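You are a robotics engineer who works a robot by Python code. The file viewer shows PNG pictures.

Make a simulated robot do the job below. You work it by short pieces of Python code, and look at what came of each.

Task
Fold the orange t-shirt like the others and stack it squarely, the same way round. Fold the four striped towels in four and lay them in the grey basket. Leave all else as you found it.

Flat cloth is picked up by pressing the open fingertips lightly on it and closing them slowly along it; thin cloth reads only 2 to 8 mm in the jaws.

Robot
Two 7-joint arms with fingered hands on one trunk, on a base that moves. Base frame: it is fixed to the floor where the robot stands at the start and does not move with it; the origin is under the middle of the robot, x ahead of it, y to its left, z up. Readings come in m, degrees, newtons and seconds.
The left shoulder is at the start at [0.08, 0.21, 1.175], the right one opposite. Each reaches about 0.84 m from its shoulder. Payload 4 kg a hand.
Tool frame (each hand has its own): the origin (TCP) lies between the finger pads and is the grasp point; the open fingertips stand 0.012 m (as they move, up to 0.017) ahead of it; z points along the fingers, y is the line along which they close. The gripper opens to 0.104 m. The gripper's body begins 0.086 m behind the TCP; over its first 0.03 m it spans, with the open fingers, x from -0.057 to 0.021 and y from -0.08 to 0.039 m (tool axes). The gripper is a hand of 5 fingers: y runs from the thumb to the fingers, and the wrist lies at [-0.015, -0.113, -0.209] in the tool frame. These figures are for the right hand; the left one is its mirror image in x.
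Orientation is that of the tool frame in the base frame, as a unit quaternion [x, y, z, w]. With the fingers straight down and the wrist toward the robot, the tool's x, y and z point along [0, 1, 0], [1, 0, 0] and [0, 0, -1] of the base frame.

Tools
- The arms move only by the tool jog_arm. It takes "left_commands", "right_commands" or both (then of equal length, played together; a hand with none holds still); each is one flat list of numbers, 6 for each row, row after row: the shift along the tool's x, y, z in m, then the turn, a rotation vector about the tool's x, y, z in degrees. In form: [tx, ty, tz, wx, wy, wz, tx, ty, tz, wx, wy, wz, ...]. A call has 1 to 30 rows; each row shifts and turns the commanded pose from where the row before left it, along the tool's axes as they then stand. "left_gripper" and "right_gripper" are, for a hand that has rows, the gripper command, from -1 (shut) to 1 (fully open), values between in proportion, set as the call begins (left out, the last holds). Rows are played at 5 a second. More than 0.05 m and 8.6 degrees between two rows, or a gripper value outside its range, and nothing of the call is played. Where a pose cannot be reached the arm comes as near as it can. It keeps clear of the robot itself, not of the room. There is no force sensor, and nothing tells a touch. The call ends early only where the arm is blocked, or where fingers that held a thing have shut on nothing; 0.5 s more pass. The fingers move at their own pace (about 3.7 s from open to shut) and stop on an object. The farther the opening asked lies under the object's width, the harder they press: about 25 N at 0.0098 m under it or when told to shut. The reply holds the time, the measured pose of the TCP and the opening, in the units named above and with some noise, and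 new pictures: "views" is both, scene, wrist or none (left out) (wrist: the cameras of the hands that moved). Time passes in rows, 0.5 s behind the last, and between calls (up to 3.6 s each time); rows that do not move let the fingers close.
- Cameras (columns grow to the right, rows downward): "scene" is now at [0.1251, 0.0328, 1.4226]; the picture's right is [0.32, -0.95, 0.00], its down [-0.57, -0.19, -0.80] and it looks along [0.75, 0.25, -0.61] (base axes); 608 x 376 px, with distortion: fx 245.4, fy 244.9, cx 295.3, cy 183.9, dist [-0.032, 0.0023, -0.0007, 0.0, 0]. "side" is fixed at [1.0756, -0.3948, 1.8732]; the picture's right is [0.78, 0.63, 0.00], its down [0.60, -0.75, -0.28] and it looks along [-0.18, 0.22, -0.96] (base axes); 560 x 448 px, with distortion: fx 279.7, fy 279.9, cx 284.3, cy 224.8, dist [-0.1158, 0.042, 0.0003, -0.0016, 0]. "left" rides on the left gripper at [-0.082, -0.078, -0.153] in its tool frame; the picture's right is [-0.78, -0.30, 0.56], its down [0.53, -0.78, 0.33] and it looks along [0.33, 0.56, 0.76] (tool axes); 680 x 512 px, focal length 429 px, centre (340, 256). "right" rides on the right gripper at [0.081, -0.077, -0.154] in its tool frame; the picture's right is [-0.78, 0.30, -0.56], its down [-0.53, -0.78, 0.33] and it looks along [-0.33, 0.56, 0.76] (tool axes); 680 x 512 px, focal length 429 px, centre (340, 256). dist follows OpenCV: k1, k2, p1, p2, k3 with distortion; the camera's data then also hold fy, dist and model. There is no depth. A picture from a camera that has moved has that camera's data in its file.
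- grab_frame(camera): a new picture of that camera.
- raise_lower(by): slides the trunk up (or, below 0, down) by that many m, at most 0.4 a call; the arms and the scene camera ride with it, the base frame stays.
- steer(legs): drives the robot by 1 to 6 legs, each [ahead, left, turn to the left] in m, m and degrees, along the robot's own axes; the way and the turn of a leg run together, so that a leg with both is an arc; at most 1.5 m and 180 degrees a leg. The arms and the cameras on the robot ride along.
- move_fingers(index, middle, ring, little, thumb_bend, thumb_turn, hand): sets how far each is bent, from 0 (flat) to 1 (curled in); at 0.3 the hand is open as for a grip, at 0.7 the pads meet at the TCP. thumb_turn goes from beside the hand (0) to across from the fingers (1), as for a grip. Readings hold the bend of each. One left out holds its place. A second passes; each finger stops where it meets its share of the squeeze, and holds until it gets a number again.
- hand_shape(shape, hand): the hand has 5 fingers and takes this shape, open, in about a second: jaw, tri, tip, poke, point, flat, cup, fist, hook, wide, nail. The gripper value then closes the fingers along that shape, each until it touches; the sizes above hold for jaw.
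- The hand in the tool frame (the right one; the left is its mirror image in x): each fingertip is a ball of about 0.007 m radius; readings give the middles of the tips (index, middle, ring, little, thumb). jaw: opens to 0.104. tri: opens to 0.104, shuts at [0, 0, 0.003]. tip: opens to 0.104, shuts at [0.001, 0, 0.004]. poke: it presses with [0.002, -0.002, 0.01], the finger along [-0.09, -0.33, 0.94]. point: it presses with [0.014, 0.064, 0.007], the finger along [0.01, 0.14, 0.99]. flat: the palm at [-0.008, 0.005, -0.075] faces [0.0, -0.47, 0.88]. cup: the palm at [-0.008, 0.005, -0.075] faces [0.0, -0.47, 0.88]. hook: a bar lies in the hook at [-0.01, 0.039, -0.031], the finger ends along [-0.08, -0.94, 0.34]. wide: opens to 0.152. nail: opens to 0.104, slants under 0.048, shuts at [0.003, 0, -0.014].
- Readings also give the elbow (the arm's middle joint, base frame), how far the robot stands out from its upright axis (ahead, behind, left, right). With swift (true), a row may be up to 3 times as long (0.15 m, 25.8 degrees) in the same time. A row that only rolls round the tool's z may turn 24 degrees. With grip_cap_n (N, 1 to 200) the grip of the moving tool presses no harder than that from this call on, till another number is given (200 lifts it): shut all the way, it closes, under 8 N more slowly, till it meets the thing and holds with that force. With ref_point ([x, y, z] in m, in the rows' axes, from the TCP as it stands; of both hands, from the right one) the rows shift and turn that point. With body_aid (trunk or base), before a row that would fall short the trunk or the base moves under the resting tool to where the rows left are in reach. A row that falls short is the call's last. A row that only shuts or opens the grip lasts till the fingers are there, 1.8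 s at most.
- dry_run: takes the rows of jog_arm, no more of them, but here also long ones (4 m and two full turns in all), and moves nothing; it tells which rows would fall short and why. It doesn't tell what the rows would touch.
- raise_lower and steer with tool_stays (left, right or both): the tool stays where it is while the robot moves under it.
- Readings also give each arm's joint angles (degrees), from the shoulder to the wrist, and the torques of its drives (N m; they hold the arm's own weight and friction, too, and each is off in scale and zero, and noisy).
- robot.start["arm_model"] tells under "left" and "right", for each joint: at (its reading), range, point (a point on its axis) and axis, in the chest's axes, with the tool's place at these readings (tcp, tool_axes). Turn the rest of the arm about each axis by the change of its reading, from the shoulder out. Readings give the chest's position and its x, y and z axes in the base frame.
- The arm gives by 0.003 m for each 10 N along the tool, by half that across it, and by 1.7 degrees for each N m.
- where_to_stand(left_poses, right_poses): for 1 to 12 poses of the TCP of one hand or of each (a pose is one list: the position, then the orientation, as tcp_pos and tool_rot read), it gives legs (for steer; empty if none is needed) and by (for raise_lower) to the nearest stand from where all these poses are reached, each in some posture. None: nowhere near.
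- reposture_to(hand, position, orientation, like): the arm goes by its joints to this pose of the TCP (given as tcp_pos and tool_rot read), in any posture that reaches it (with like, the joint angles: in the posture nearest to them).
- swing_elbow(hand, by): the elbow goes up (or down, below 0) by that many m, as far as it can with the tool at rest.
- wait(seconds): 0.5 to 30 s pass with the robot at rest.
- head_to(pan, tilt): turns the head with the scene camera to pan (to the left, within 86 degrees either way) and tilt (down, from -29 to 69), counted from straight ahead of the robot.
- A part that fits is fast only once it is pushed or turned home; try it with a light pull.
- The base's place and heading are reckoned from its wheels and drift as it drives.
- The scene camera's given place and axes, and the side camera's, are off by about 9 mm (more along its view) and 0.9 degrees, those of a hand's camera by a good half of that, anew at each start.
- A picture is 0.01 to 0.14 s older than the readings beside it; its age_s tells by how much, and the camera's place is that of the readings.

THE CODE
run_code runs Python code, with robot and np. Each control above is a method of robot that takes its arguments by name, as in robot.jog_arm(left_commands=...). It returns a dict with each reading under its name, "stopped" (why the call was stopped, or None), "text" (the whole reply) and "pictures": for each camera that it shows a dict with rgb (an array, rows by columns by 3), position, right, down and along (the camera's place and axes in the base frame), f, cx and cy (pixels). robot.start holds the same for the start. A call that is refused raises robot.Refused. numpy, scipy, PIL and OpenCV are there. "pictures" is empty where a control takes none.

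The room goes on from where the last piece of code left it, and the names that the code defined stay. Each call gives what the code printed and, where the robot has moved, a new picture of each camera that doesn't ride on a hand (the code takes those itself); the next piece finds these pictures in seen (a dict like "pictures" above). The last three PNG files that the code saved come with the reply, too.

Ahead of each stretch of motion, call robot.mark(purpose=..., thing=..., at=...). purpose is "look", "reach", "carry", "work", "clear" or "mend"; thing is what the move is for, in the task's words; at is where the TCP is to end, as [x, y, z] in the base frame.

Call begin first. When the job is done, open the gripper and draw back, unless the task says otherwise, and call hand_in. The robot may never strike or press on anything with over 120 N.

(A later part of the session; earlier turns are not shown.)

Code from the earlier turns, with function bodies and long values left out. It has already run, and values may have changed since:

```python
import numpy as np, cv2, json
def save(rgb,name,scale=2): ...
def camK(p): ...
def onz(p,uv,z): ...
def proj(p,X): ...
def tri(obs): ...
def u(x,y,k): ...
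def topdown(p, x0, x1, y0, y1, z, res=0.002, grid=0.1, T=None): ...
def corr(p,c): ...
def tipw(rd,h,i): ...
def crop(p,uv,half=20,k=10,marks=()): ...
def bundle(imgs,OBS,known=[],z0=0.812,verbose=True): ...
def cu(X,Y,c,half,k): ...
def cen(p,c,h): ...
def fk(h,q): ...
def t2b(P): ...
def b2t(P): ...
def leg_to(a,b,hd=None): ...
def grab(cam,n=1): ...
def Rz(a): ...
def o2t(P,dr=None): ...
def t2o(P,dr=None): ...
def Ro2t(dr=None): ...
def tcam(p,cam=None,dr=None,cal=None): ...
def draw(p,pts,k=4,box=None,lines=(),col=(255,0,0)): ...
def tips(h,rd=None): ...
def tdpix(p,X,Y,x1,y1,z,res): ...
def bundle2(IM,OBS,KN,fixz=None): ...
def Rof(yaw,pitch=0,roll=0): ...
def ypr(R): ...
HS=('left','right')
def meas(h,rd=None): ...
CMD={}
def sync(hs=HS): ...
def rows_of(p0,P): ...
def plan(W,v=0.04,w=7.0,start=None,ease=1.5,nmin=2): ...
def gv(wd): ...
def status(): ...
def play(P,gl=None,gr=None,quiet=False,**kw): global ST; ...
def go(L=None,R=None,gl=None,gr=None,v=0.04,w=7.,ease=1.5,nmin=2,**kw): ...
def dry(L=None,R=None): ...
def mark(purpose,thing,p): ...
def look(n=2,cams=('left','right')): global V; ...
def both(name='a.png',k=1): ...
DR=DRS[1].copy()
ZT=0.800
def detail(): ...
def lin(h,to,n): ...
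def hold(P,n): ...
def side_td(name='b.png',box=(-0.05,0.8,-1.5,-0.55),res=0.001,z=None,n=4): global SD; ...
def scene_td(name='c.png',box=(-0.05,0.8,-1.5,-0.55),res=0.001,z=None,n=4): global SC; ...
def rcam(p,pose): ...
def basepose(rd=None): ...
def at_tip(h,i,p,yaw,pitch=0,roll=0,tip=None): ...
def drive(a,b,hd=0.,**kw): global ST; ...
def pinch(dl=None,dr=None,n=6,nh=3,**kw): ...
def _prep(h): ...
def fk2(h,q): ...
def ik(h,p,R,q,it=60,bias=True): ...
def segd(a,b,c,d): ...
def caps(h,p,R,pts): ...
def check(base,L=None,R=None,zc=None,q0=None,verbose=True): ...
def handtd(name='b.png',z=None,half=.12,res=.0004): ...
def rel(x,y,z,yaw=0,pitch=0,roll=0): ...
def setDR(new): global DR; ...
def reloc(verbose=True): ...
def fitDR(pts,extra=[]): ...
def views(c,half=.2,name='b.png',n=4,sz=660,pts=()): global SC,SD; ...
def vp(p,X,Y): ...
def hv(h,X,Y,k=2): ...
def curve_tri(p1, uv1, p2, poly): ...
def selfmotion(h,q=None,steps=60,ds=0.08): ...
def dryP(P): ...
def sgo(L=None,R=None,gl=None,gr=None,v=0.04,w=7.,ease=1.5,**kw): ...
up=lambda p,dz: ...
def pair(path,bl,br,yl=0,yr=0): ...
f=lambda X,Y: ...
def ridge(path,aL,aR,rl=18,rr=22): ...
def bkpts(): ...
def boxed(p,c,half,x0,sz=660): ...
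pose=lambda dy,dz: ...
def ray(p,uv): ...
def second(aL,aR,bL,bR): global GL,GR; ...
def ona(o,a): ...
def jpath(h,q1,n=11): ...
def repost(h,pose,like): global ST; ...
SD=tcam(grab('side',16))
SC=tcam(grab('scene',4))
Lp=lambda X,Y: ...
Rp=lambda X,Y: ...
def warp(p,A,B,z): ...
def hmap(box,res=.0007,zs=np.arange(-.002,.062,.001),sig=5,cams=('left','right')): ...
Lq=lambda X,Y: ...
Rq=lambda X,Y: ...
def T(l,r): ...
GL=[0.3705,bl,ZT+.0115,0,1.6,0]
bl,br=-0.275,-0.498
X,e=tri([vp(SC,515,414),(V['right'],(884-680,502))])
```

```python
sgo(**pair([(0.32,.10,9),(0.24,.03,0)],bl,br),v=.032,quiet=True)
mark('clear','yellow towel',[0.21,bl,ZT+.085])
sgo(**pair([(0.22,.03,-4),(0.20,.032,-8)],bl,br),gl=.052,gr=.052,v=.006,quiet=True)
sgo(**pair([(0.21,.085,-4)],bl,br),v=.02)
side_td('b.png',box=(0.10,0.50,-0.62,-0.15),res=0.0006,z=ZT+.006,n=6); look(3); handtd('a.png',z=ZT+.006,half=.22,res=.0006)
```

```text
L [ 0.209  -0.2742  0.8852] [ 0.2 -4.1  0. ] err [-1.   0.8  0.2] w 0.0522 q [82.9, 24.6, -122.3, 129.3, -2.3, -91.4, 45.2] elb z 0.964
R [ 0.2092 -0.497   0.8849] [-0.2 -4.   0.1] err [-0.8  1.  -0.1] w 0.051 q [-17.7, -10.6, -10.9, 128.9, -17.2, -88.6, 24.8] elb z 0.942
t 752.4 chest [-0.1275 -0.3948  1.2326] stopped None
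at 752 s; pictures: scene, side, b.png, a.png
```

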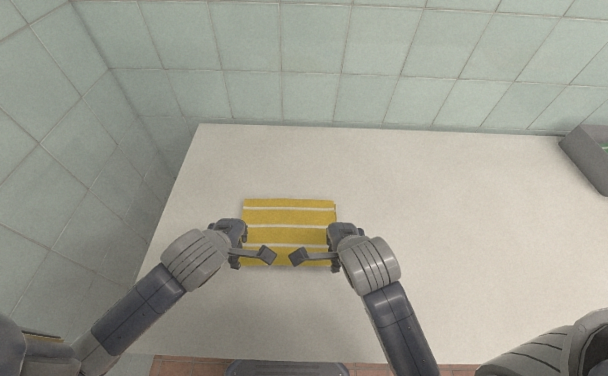

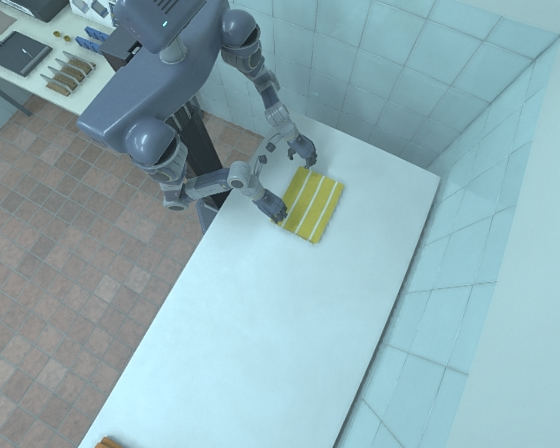

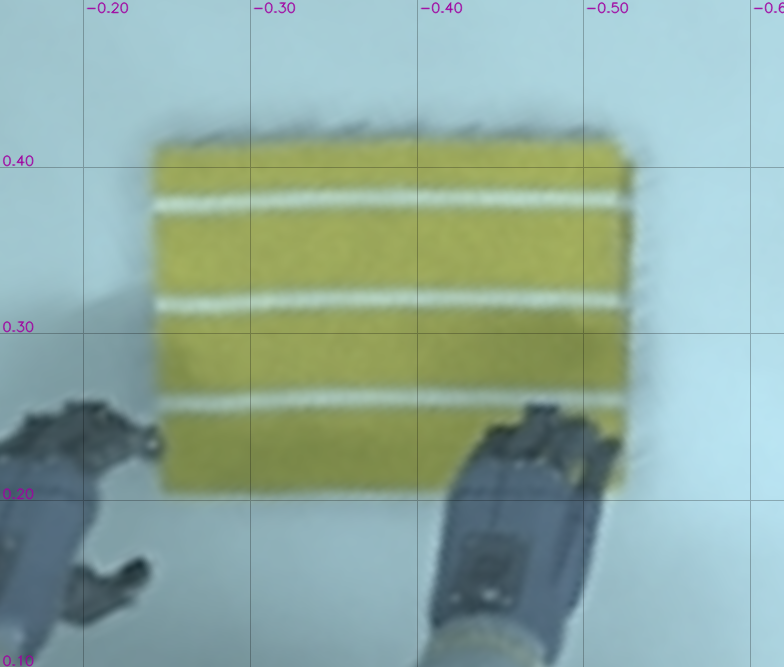

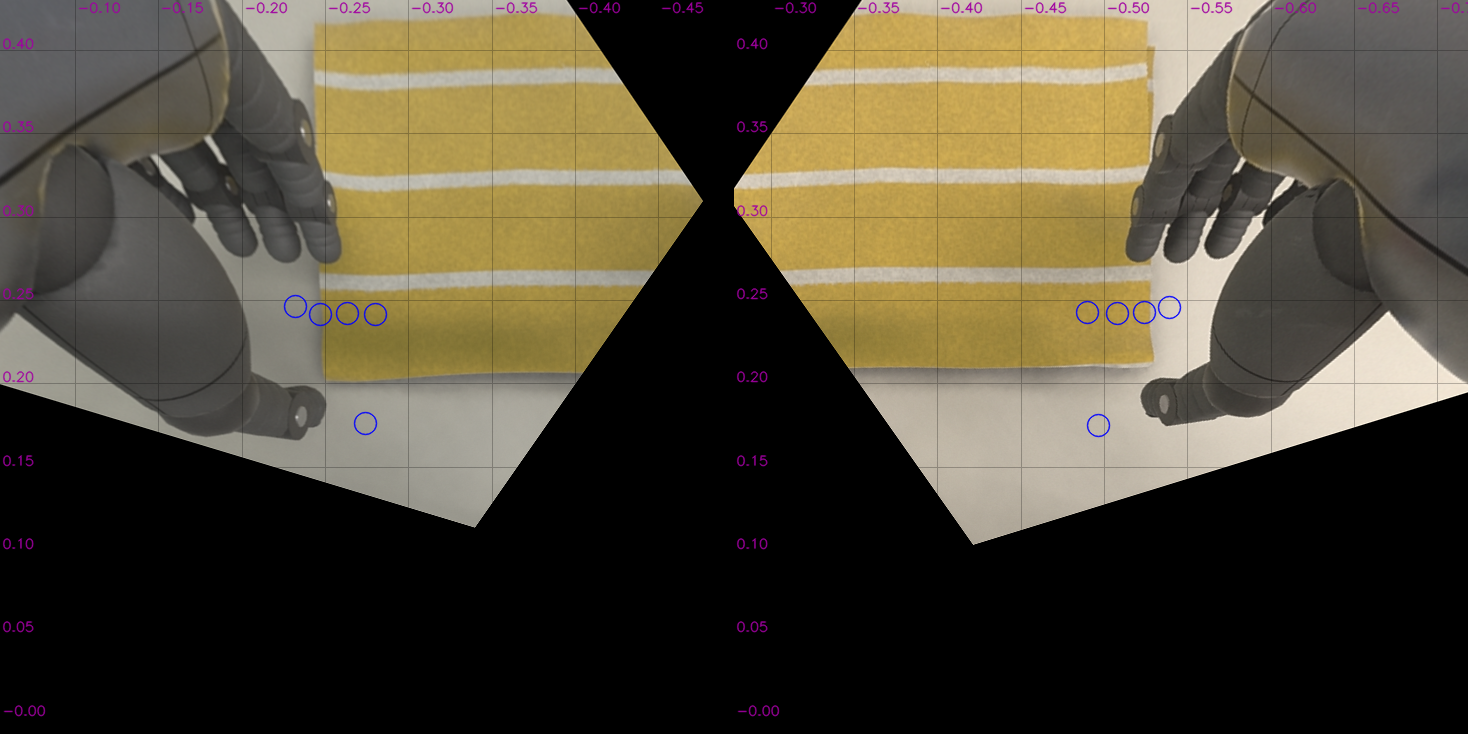

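```python
mark('reach','yellow towel',[0.251,-0.3825,ZT+.013])
second(0.251,0.368,-0.3825,-0.3865)
status(); both('a.png')
```

```text
L [ 0.2496 -0.382   0.8168] [-90.    2.9   8.3] err [-1.4  0.5  3.8] w 0.059 q [48.9, 46.4, -104.0, 97.8, 65.4, -49.2, -45.5] elb z 1.03
R [ 0.3673 -0.3851  0.8179] [90.   2.9 -8.2] err [-0.7  1.4  4.9] w 0.0587 q [-8.5, 26.4, -6.1, 72.4, 39.4, -80.7, -77.6] elb z 0.956
t 756.4 chest [-0.1285 -0.3945  1.2337] stopped None
at 756 s; pictures: scene, side, a.png
```

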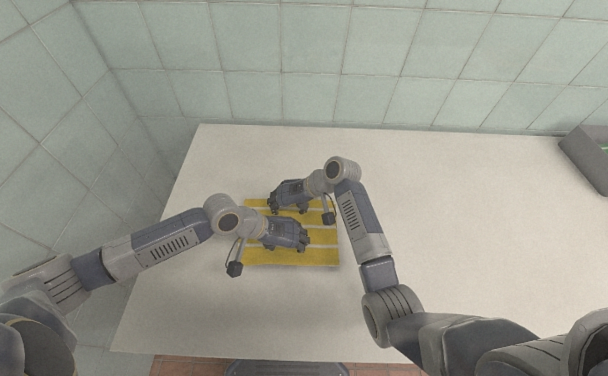

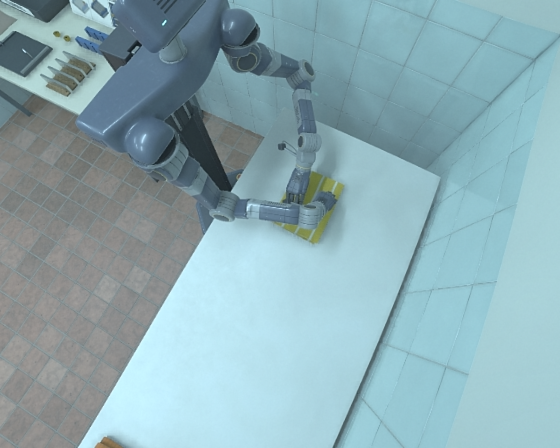

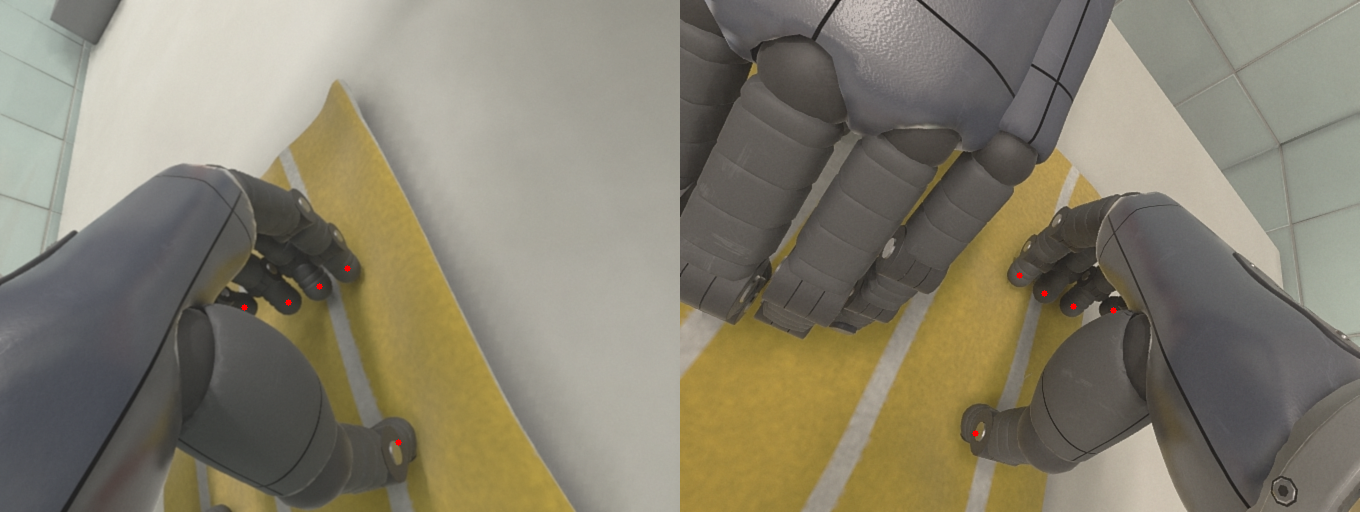

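```python
mark('work','yellow towel',up(GL,.05))
pinch(0,0,n=9,nh=2,quiet=True)
go(L=[up(CMD['left'],.05)],R=[up(CMD['right'],.05)],v=.015)
both('a.png'); views([0.31,-0.385,ZT+.02],half=.22,name='b.png')
```

```text
L [ 0.2509 -0.3812  0.8634] [-90.   3.   8.] err [-0.1  1.3  0.4] w 0.0 q [47.9, 50.1, -99.0, 103.8, 67.0, -54.9, -40.3] elb z 1.0429
R [ 0.3672 -0.3854  0.8634] [90.1  3.2 -8. ] err [-0.8  1.1  0.4] w 0.0 q [-8.2, 28.7, -6.1, 78.4, 39.4, -87.3, -72.5] elb z 0.961
t 762.4 chest [-0.1258 -0.3946  1.2334] stopped None
at 763 s; pictures: scene, side, a.png, b.png
```

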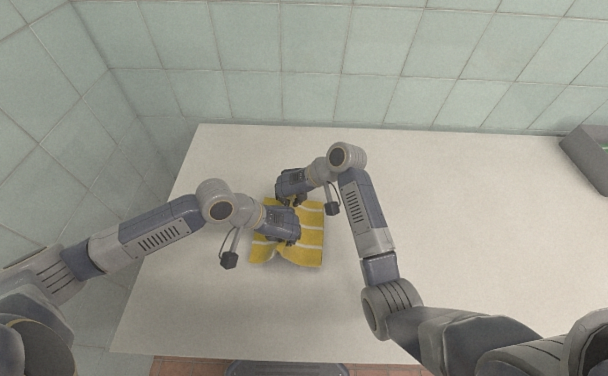

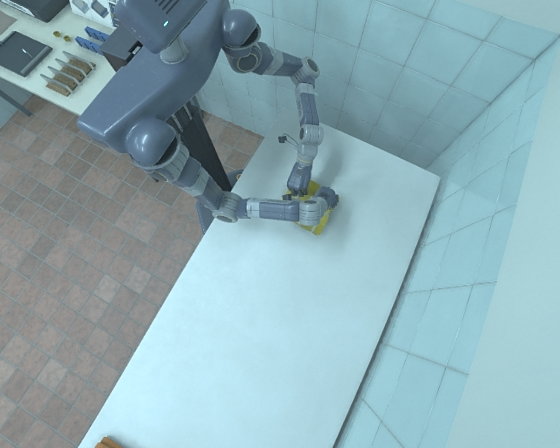

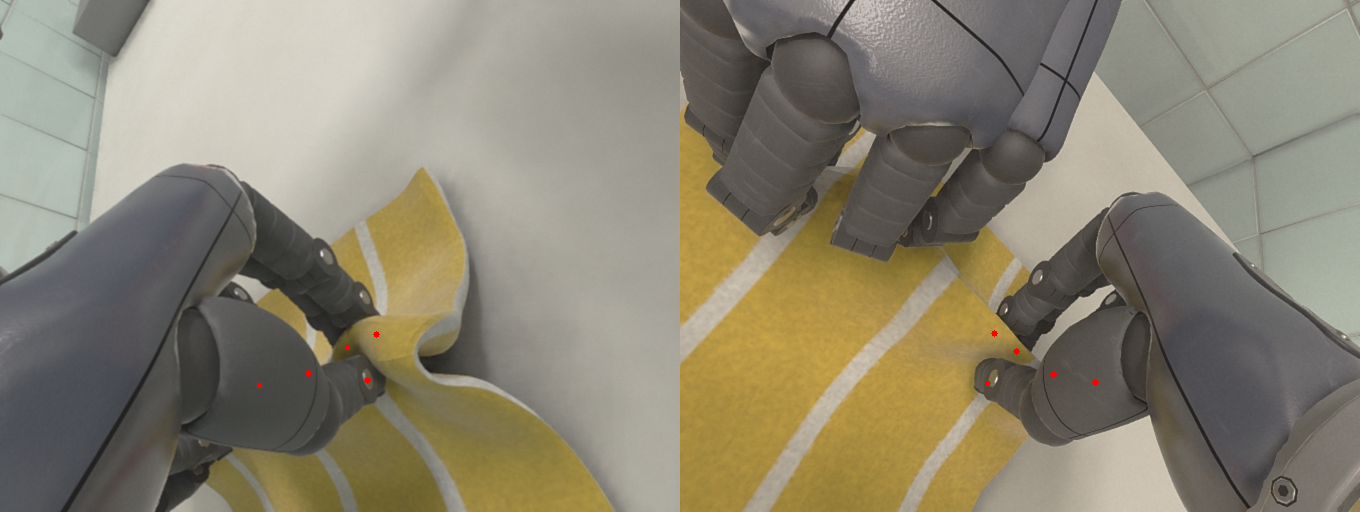

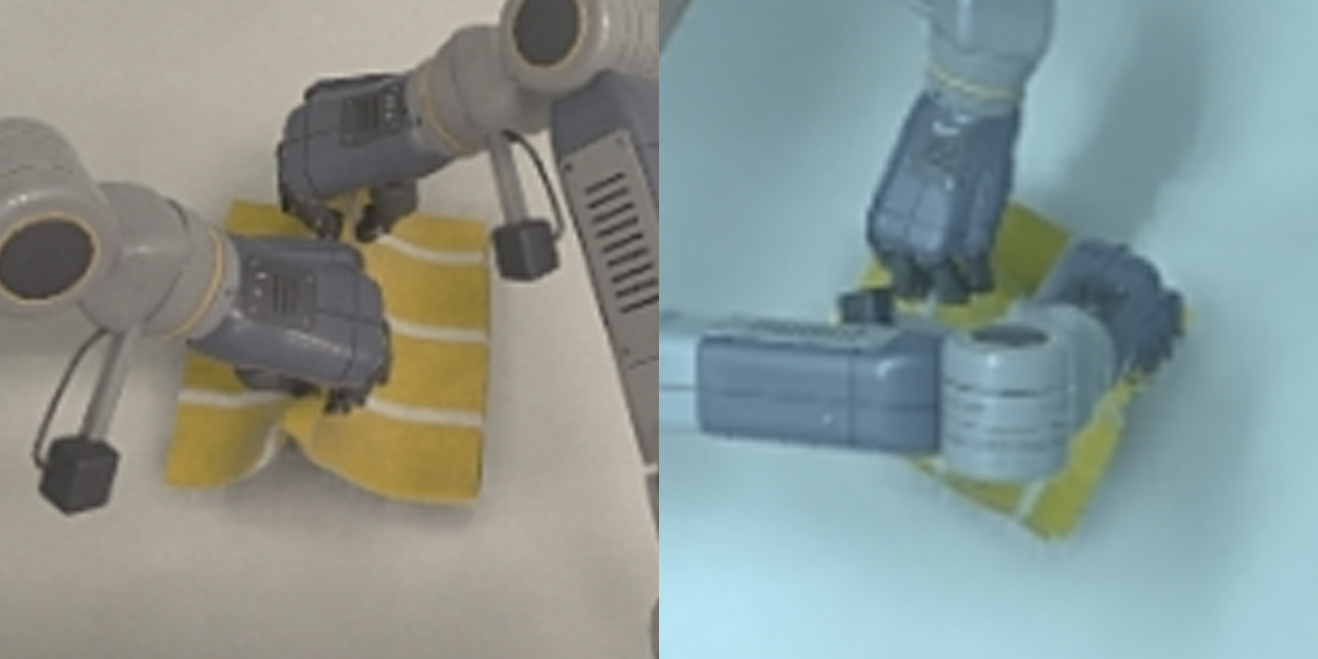

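```python
x,y,_=basepose()
mark('carry','yellow towel',[0.53,-1.60,ZT+.08])
l,r=CMD['left'].copy(),CMD['right'].copy()
WL=[up(l,.06),[l[0]+.03,l[1]+.005,ZT+.18,-90,2,10],[x+.548,y+.09,ZT+.19,-90,-2,18]]
WR=[up(r,.06),[r[0]+.03,l[1]+.003,ZT+.18,90,2,-11],[x+.665,y+.09,ZT+.19,90,2,-22]]
sgo(L=WL,R=WR,v=[.02,.025,.03])
both('a.png'); views([x+.6,y+.09,ZT+.11],half=.22,name='b.png')
```

```text
L [ 0.4206 -0.3058  0.9903] [-90.2  -1.6  18. ] err [-0.7  1.8  0.3] w 0.0 q [37.3, 70.4, -74.6, 83.8, 85.8, -67.2, -57.6] elb z 1.128
R [ 0.5376 -0.3054  0.9907] [ 90.1   1.8 -22. ] err [-0.6  2.1  0.7] w 0.0 q [-16.0, 64.6, -6.3, 41.6, 35.7, -73.2, -76.4] elb z 1.087
t 765.6 chest [-0.1247 -0.394   1.2334] stopped None
at 767 s; pictures: scene, side, a.png, b.png
```

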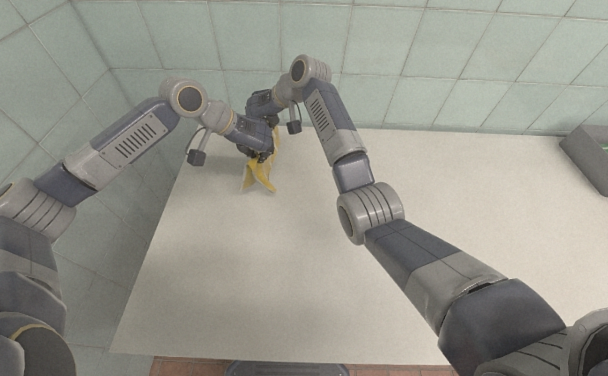

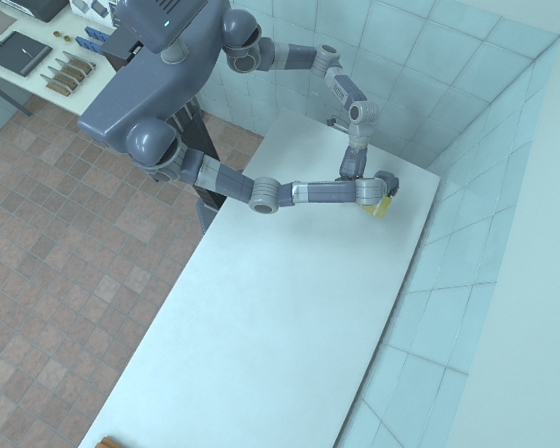

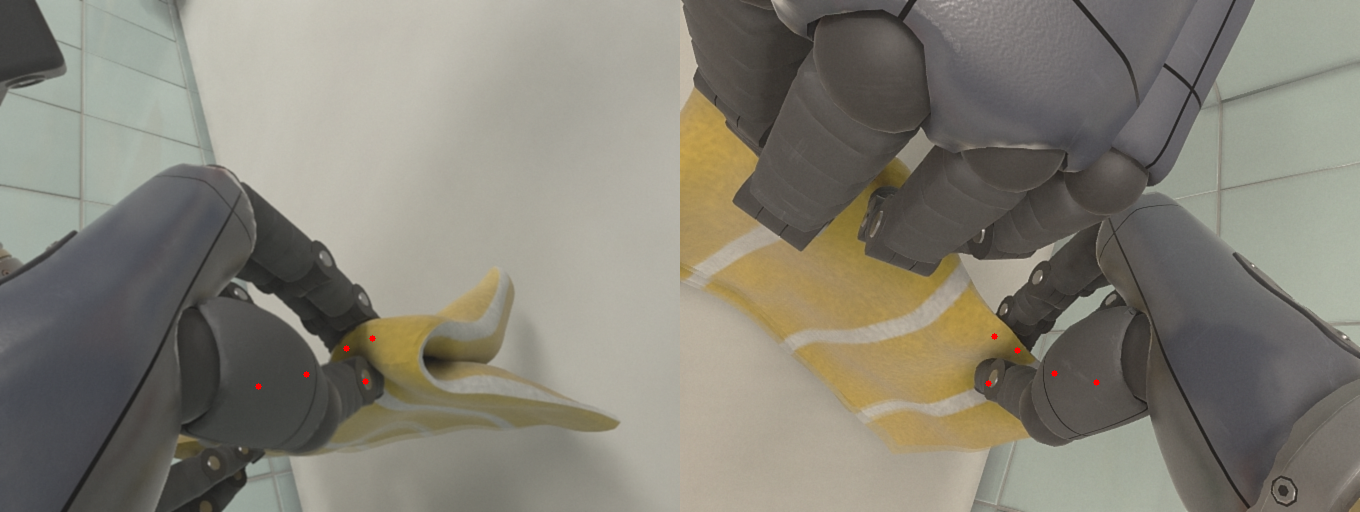

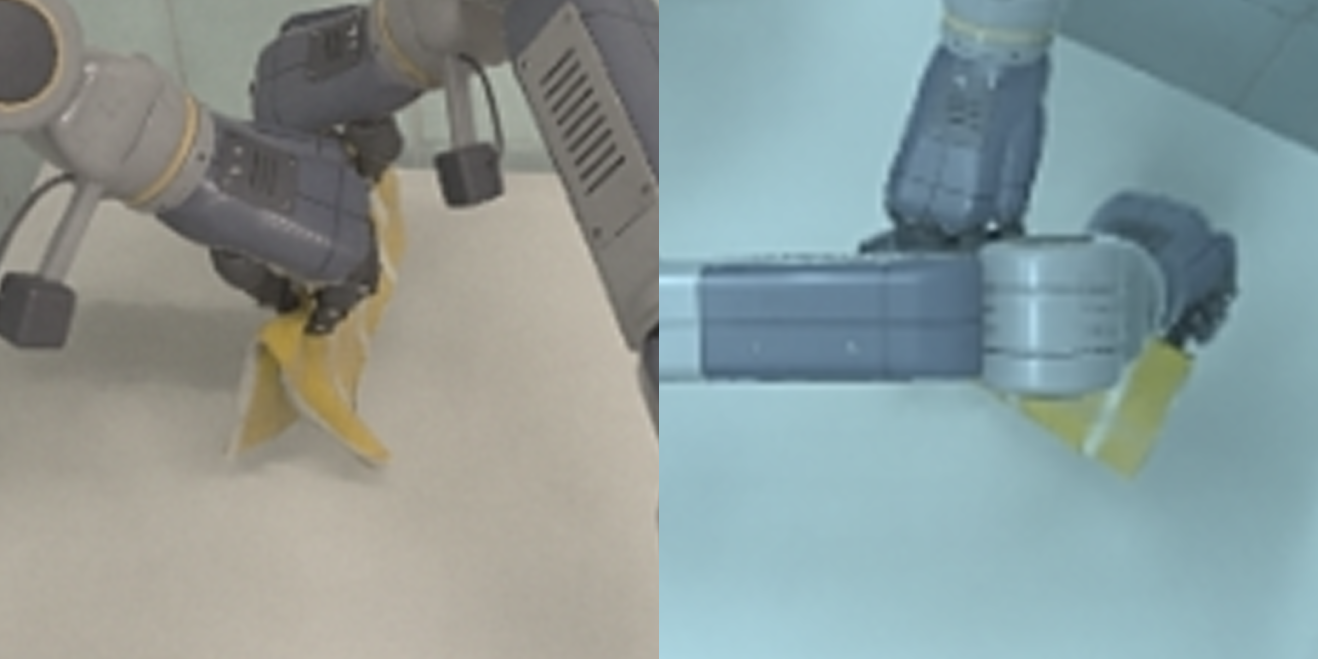

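```python
drive(-0.02,-1.462,0)
new=fitDR(reloc()); print(DR,new); setDR(new); print(basepose()*[1,1,57.3]); status()
SC=tcam(grab('scene',3)); save(draw(SC,bkpts(),3,(170,60,470,260)),'b.png',1)
look(3); save(np.hstack([draw(V[h],bkpts(),1) for h in HS]),'a.png',1)
```

```text
base [-0.0169 -1.4341  0.0001] None
L [ 0.535  -1.3561  0.9898] [-90.7  -1.9  18.1] err [0. 0. 0.] w 0.0 q [37.2, 70.4, -74.6, 83.8, 85.7, -67.1, -57.5] elb z 1.128
R [ 0.6519 -1.3572  0.9904] [ 89.6   1.9 -22. ] err [0. 0. 0.] w 0.0 q [-15.9, 64.6, -6.3, 41.7, 35.7, -73.2, -76.4] elb z 1.087
t 773.4 chest [-0.0113 -1.4387  1.2334] stopped None
[0.0071 0.0039 0.0167] [ 0.0007 -0.0061  0.0052]
[-0.028  -1.4472 -0.6533]
L [ 0.5248 -1.3755  0.9898] [-91.4  -1.9  18.1] err [-0.  0.  0.] w 0.0 q [37.2, 70.4, -74.6, 83.8, 85.7, -67.1, -57.5] elb z 1.128
R [ 0.6417 -1.378   0.9904] [ 88.9   1.9 -22. ] err [-0.  0.  0.] w 0.0 q [-15.9, 64.6, -6.3, 41.7, 35.7, -73.2, -76.4] elb z 1.087
t 773.4 chest [-0.0225 -1.4518  1.2334] stopped None
at 774 s; pictures: scene, side, b.png, a.png
```

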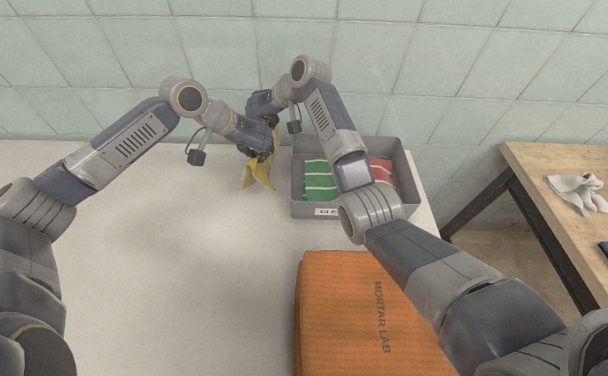

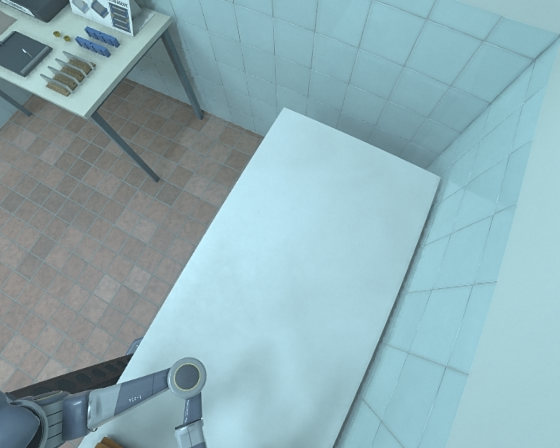

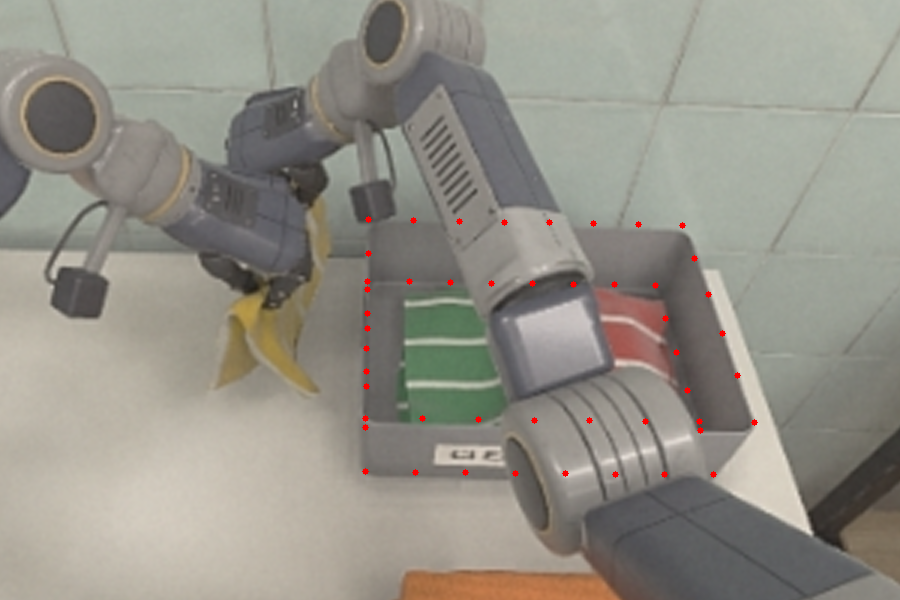

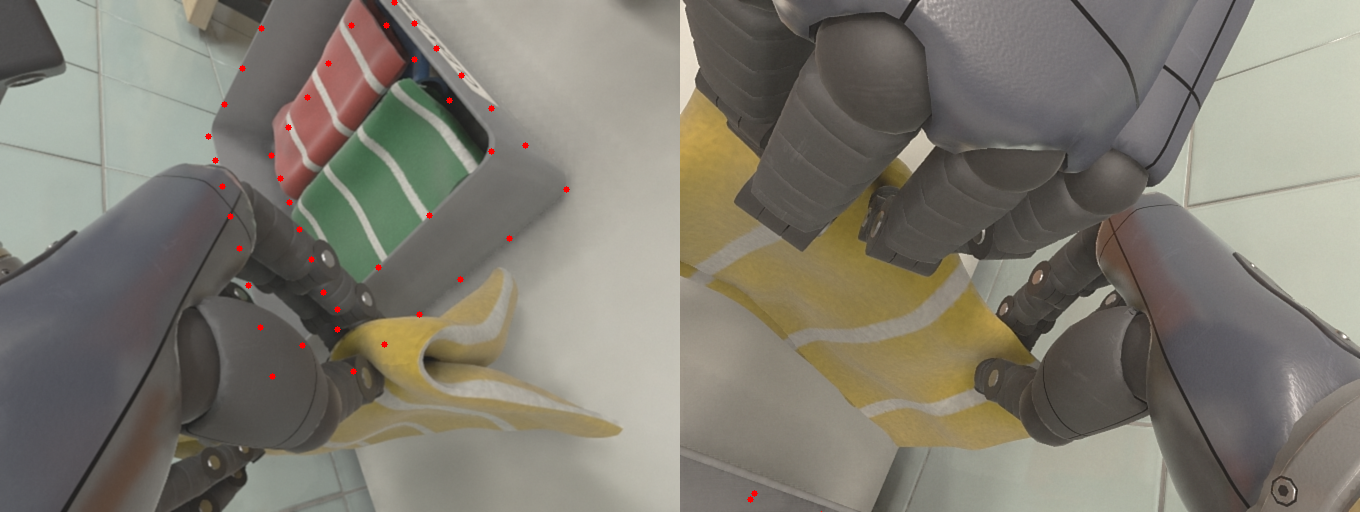

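```python
sgo(**ridge([(-1.385,.152,-3),(-1.425,.146,-4),(-1.47,.139,-8),(-1.53,.127,-10),(-1.578,.106,-10),(-1.598,.08,-8)],0.528,0.645),v=[.018,.02,.02,.02,.018,.014])
both('a.png'); SC=tcam(grab('scene',4)); save(draw(SC,[],4,(250,90,470,240)),'b.png',1)
```

```text
L [ 0.5278 -1.5987  0.8803] [-90.1  -8.2  18. ] err [-0.2 -0.7  0.3] w 0.0 q [-5.0, 68.5, -80.5, 53.8, 70.3, -51.6, -40.0] elb z 1.12
R [ 0.6448 -1.5978  0.8807] [ 89.8   8.1 -21.9] err [-0.2  0.2  0.7] w 0.0 q [7.1, 53.7, 1.6, 37.3, 47.2, -79.3, -108.7] elb z 1.04
t 778.7 chest [-0.0224 -1.4533  1.2331] stopped None
at 779 s; pictures: scene, side, a.png, b.png
```

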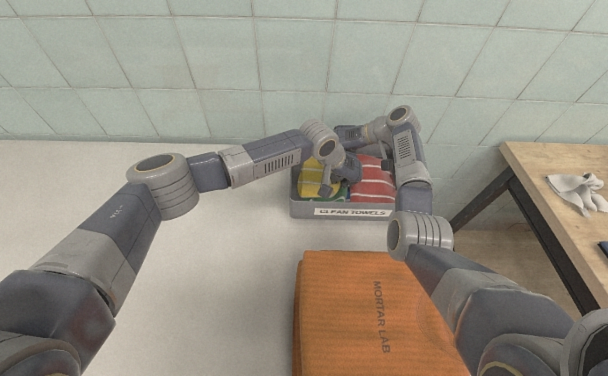

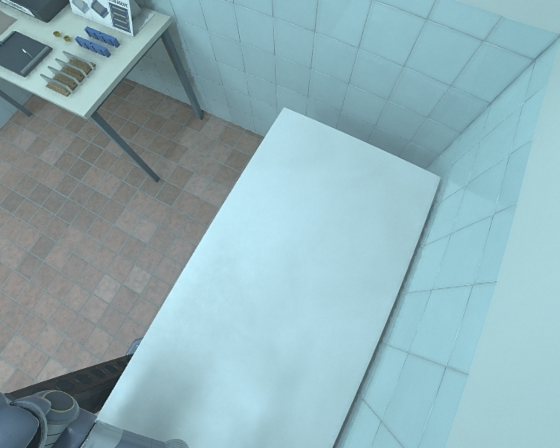

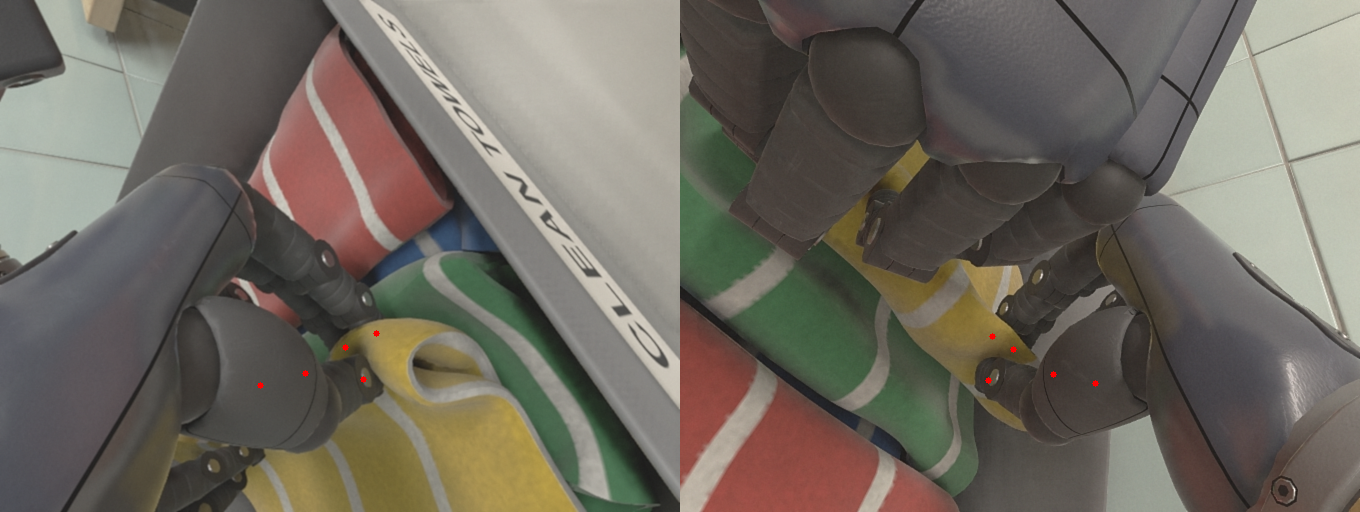

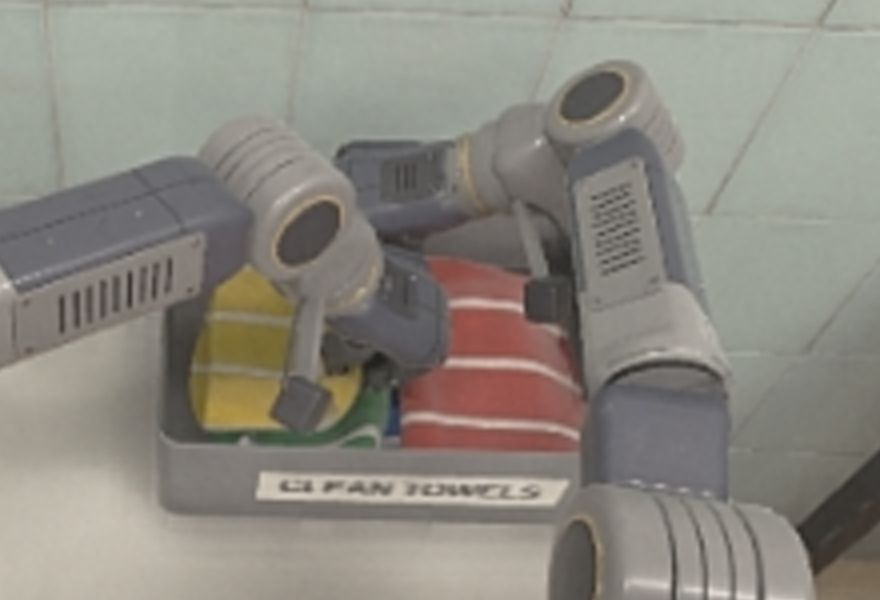

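```python
mark('clear','yellow towel',[0.524,-1.63,ZT+.2])
sgo(**ridge([(-1.614,.079,-2),(-1.632,.084,5),(-1.634,.12,6)],0.524,0.641),gl=.04,gr=.04,v=[.005,.005,.012],w=4,quiet=True)
sgo(**ridge([(-1.62,.20,4)],0.522,0.639),v=.025)
both('a.png'); SC=tcam(grab('scene',4)); save(draw(SC,[],4,(250,90,470,240)),'b.png',1)
```

```text
L [ 0.5213 -1.6205  1.0001] [-90.1   4.2  17.9] err [-0.7 -0.5  0.1] w 0.041 q [0.6, 74.4, -73.3, 65.5, 75.5, -54.0, -35.9] elb z 1.147
R [ 0.6386 -1.6199  1.001 ] [ 89.9  -4.2 -21.9] err [-0.4  0.1  1. ] w 0.0395 q [7.4, 61.6, -4.0, 52.0, 38.5, -94.2, -93.8] elb z 1.073
t 783.1 chest [-0.0225 -1.4534  1.2338] stopped None
at 783 s; pictures: scene, side, a.png, b.png
```

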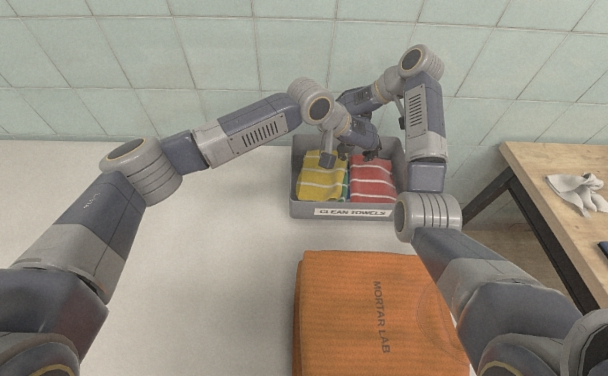

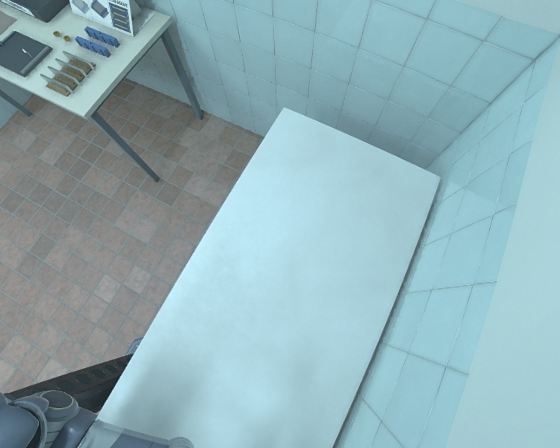

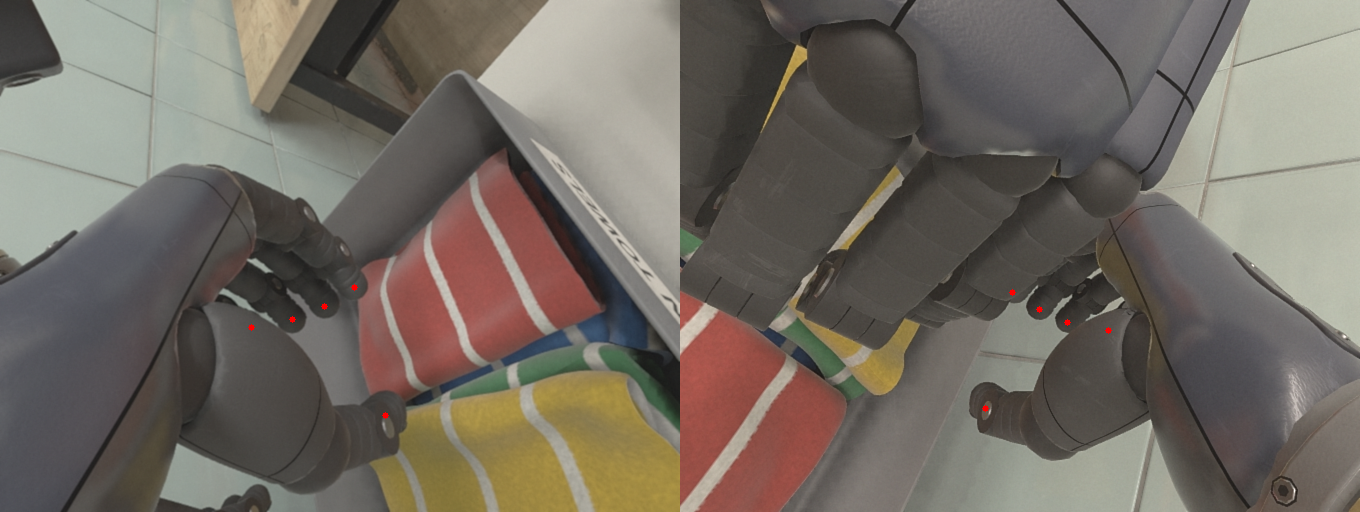

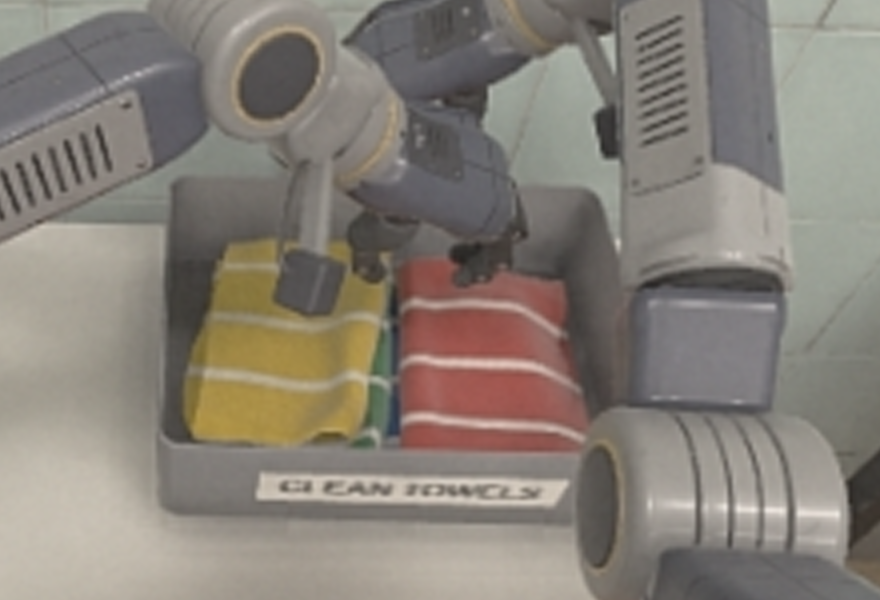

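```python
WL=[[0.49,-1.52,ZT+.225,-75,4,12],[0.42,-1.36,ZT+.24,-45,6,0]]
WR=[[0.58,-1.65,ZT+.23,60,0,-14],[0.43,-1.67,ZT+.24,10,8,0]]
q=check(basepose()*[1,1,57.3],L=[list((np.array(CMD['left'])+WL[0])/2),WL[0],list((np.array(WL[0])+WL[1])/2),WL[1]],R=[list((np.array(CMD['right'])+WR[0])/2),WR[0],list((np.array(WR[0])+WR[1])/2),WR[1]])
mark('clear','yellow towel',WL[-1])
sgo(L=WL,R=WR,gl=.104,gr=.104,v=.035)
look(4); save(np.hstack([V[h]['rgb'] for h in HS]),'a.png',1); SC=tcam(grab('scene',6)); save(draw(SC,[],3.5,(240,100,520,376)),'b.png',1)
```

```text
0 l err 0.000 lim j6  44 d 0.45 elbz 1.08 body 0.30 | r err 0.000 lim j6  32 d 0.49 elbz 1.09 body 0.39 | gap 0.026
1 l err 0.000 lim j6  40 d 0.41 elbz 1.08 body 0.28 | r err 0.000 lim j6  36 d 0.45 elbz 1.09 body 0.36 | gap 0.064
2 l err 0.000 lim j6  39 d 0.34 elbz 1.08 body 0.24 | r err 0.000 lim j6  36 d 0.35 elbz 1.08 body 0.28 | gap 0.140
3 l err 0.000 lim j4  31 d 0.28 elbz 1.09 body 0.21 | r err 0.000 lim j4  24 d 0.25 elbz 1.06 body 0.18 | gap 0.206
L [ 0.4195 -1.3597  1.0401] [-45.1   5.9   0.3] err [-0.5  0.3  0.1] w 0.1027 q [52.9, 66.4, -73.4, 117.5, 65.3, -72.7, 12.4] elb z 1.108
R [ 0.4299 -1.6697  1.0406] [10.2  7.8 -0.1] err [-0.1  0.3  0.6] w 0.0975 q [3.8, 27.9, 7.6, 124.6, 12.8, -109.4, -13.4] elb z 0.959
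t 787.1 chest [-0.0239 -1.4522  1.2334] stopped None
at 796 s; pictures: scene, side, a.png, b.png
```

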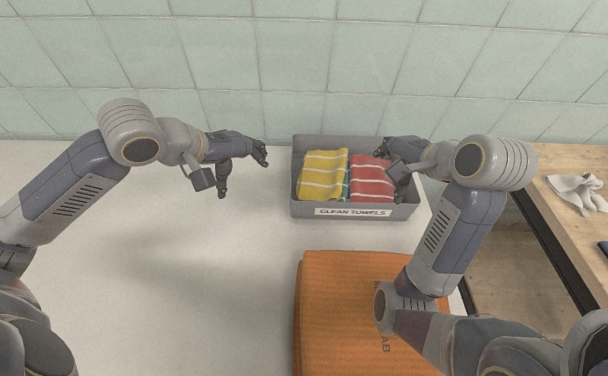

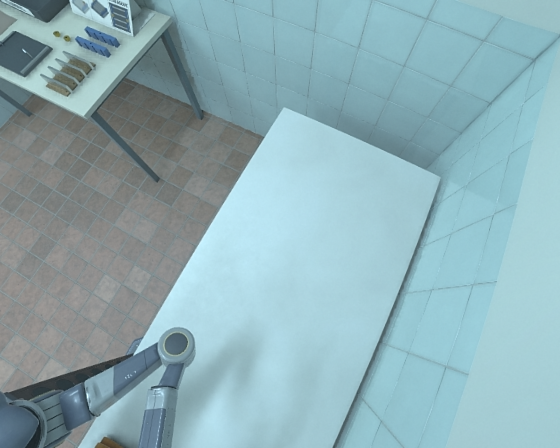

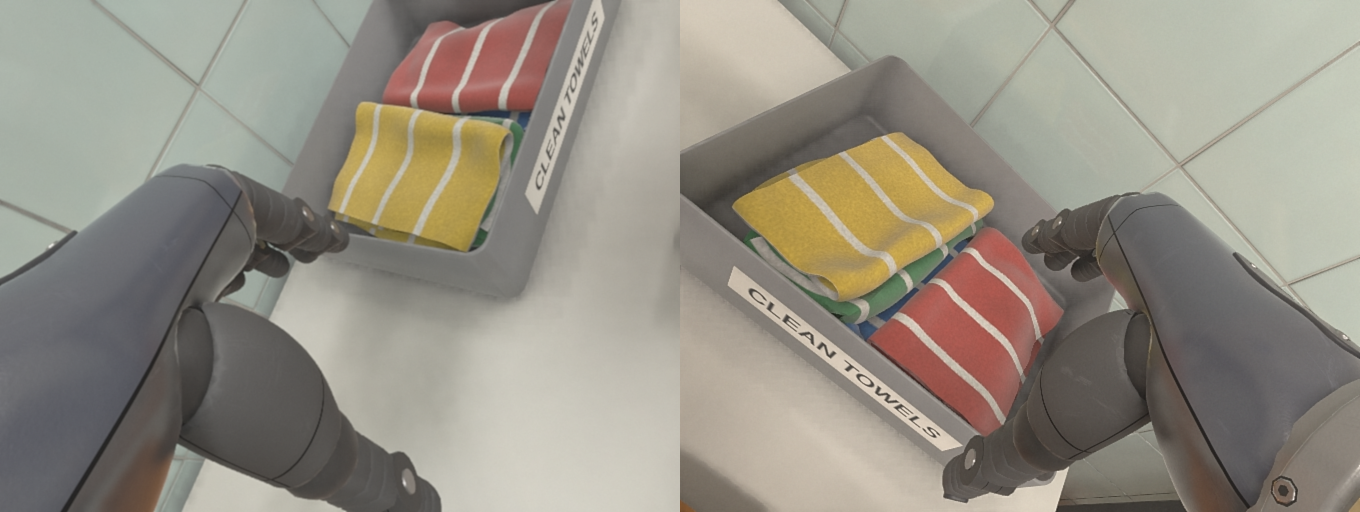

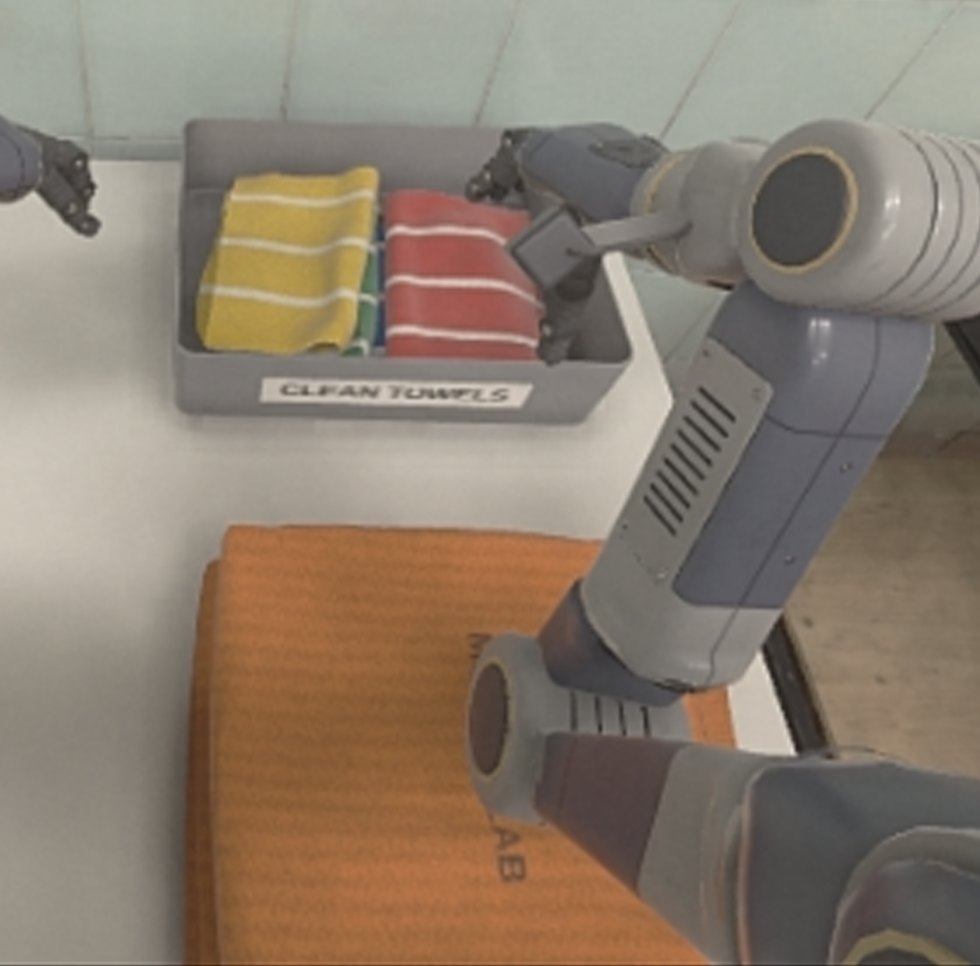

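```python
look(6)
save(np.hstack([draw(V['left'],[],3,(320,50,560,290)),draw(V['right'],[],720/300,(30,90,330,390))]),'a.png',1)
def T(l,r):
    X,e=tri([(V['left'],l),(V['right'],(r[0]-680,r[1]))]); return (X-[0,0,ZT]).round(3),e
for n,l,r in [('far fold',(362,103),(992,198)),('near fold',(508,127),(843,298)),('near open',(468,250),(733,205)),('far open',(331,207),(900,132)),('mid stripe at fold',(417,113),(942,243))]:
    print(n,T(l,r))
```

```text
far fold (array([ 0.68 , -1.641,  0.077]), [0.0026, 0.0026])
near fold (array([ 0.487, -1.598,  0.066]), [0.0005, 0.0005])
near open (array([ 0.502, -1.485,  0.039]), [0.0035, 0.0035])
far open (array([ 0.701, -1.517,  0.038]), [0.0028, 0.0028])
mid stripe at fold (array([ 0.603, -1.631,  0.059]), [0.0, 0.0])
at 805 s; pictures: a.png
```

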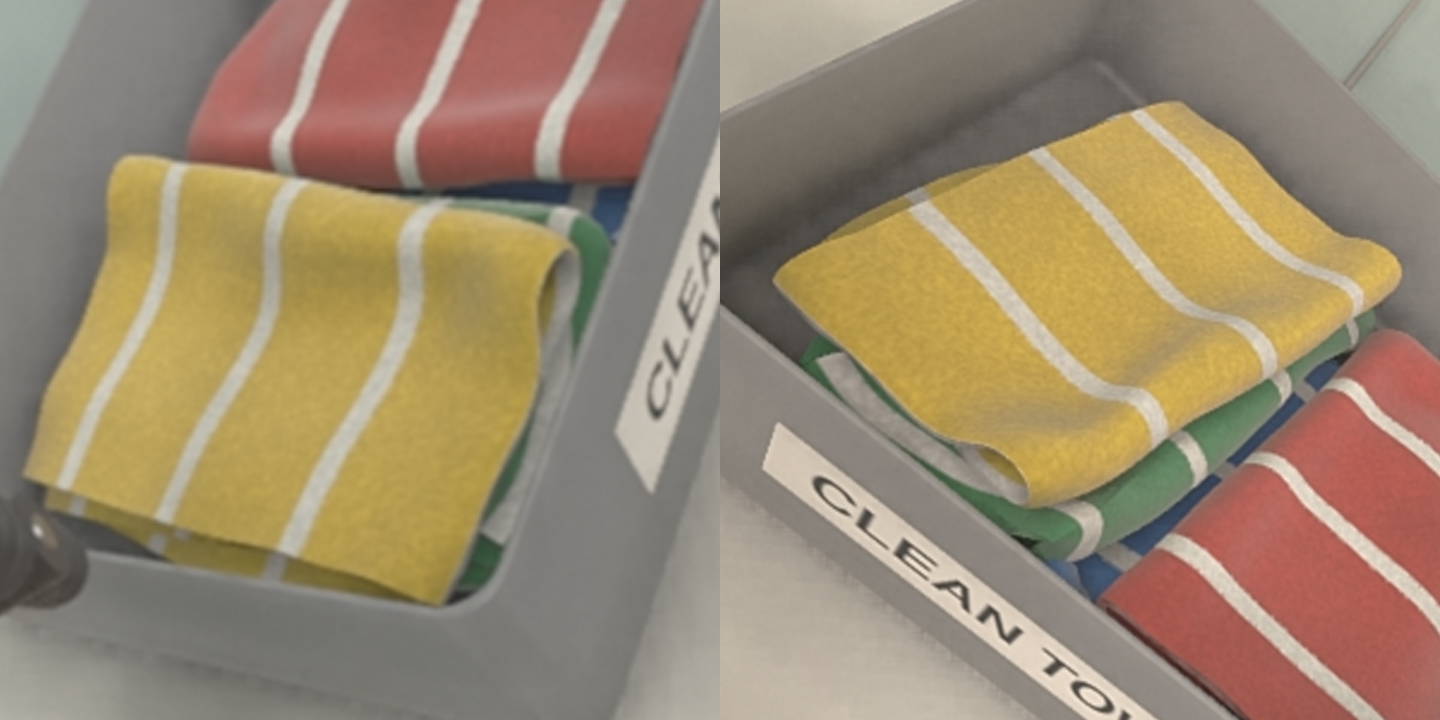

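```python
mark('clear','yellow towel',[0.17,-1.36,ZT+.24])
drive(-0.27,-1.447,-0.6)
SC=tcam(grab('scene',6)); save(draw(SC,[],3.5,(230,60,520,330)),'b.png',1)
look(3); save(np.hstack([V[h]['rgb'] for h in HS]),'a.png',1)
```

```text
base [-0.2623 -1.4511 -0.0044] None
L [ 0.1846 -1.359   1.0405] [-44.8   5.9   0.4] err [0. 0. 0.] w 0.1027 q [52.8, 66.4, -73.4, 117.4, 65.4, -72.7, 12.4] elb z 1.108
R [ 0.1955 -1.6691  1.0403] [10.2  7.8  0. ] err [0. 0. 0.] w 0.0975 q [3.9, 27.8, 7.6, 124.5, 12.8, -109.3, -13.5] elb z 0.959
t 807.5 chest [-0.2589 -1.4526  1.2334] stopped None
at 816 s; pictures: scene, side, b.png, a.png
```

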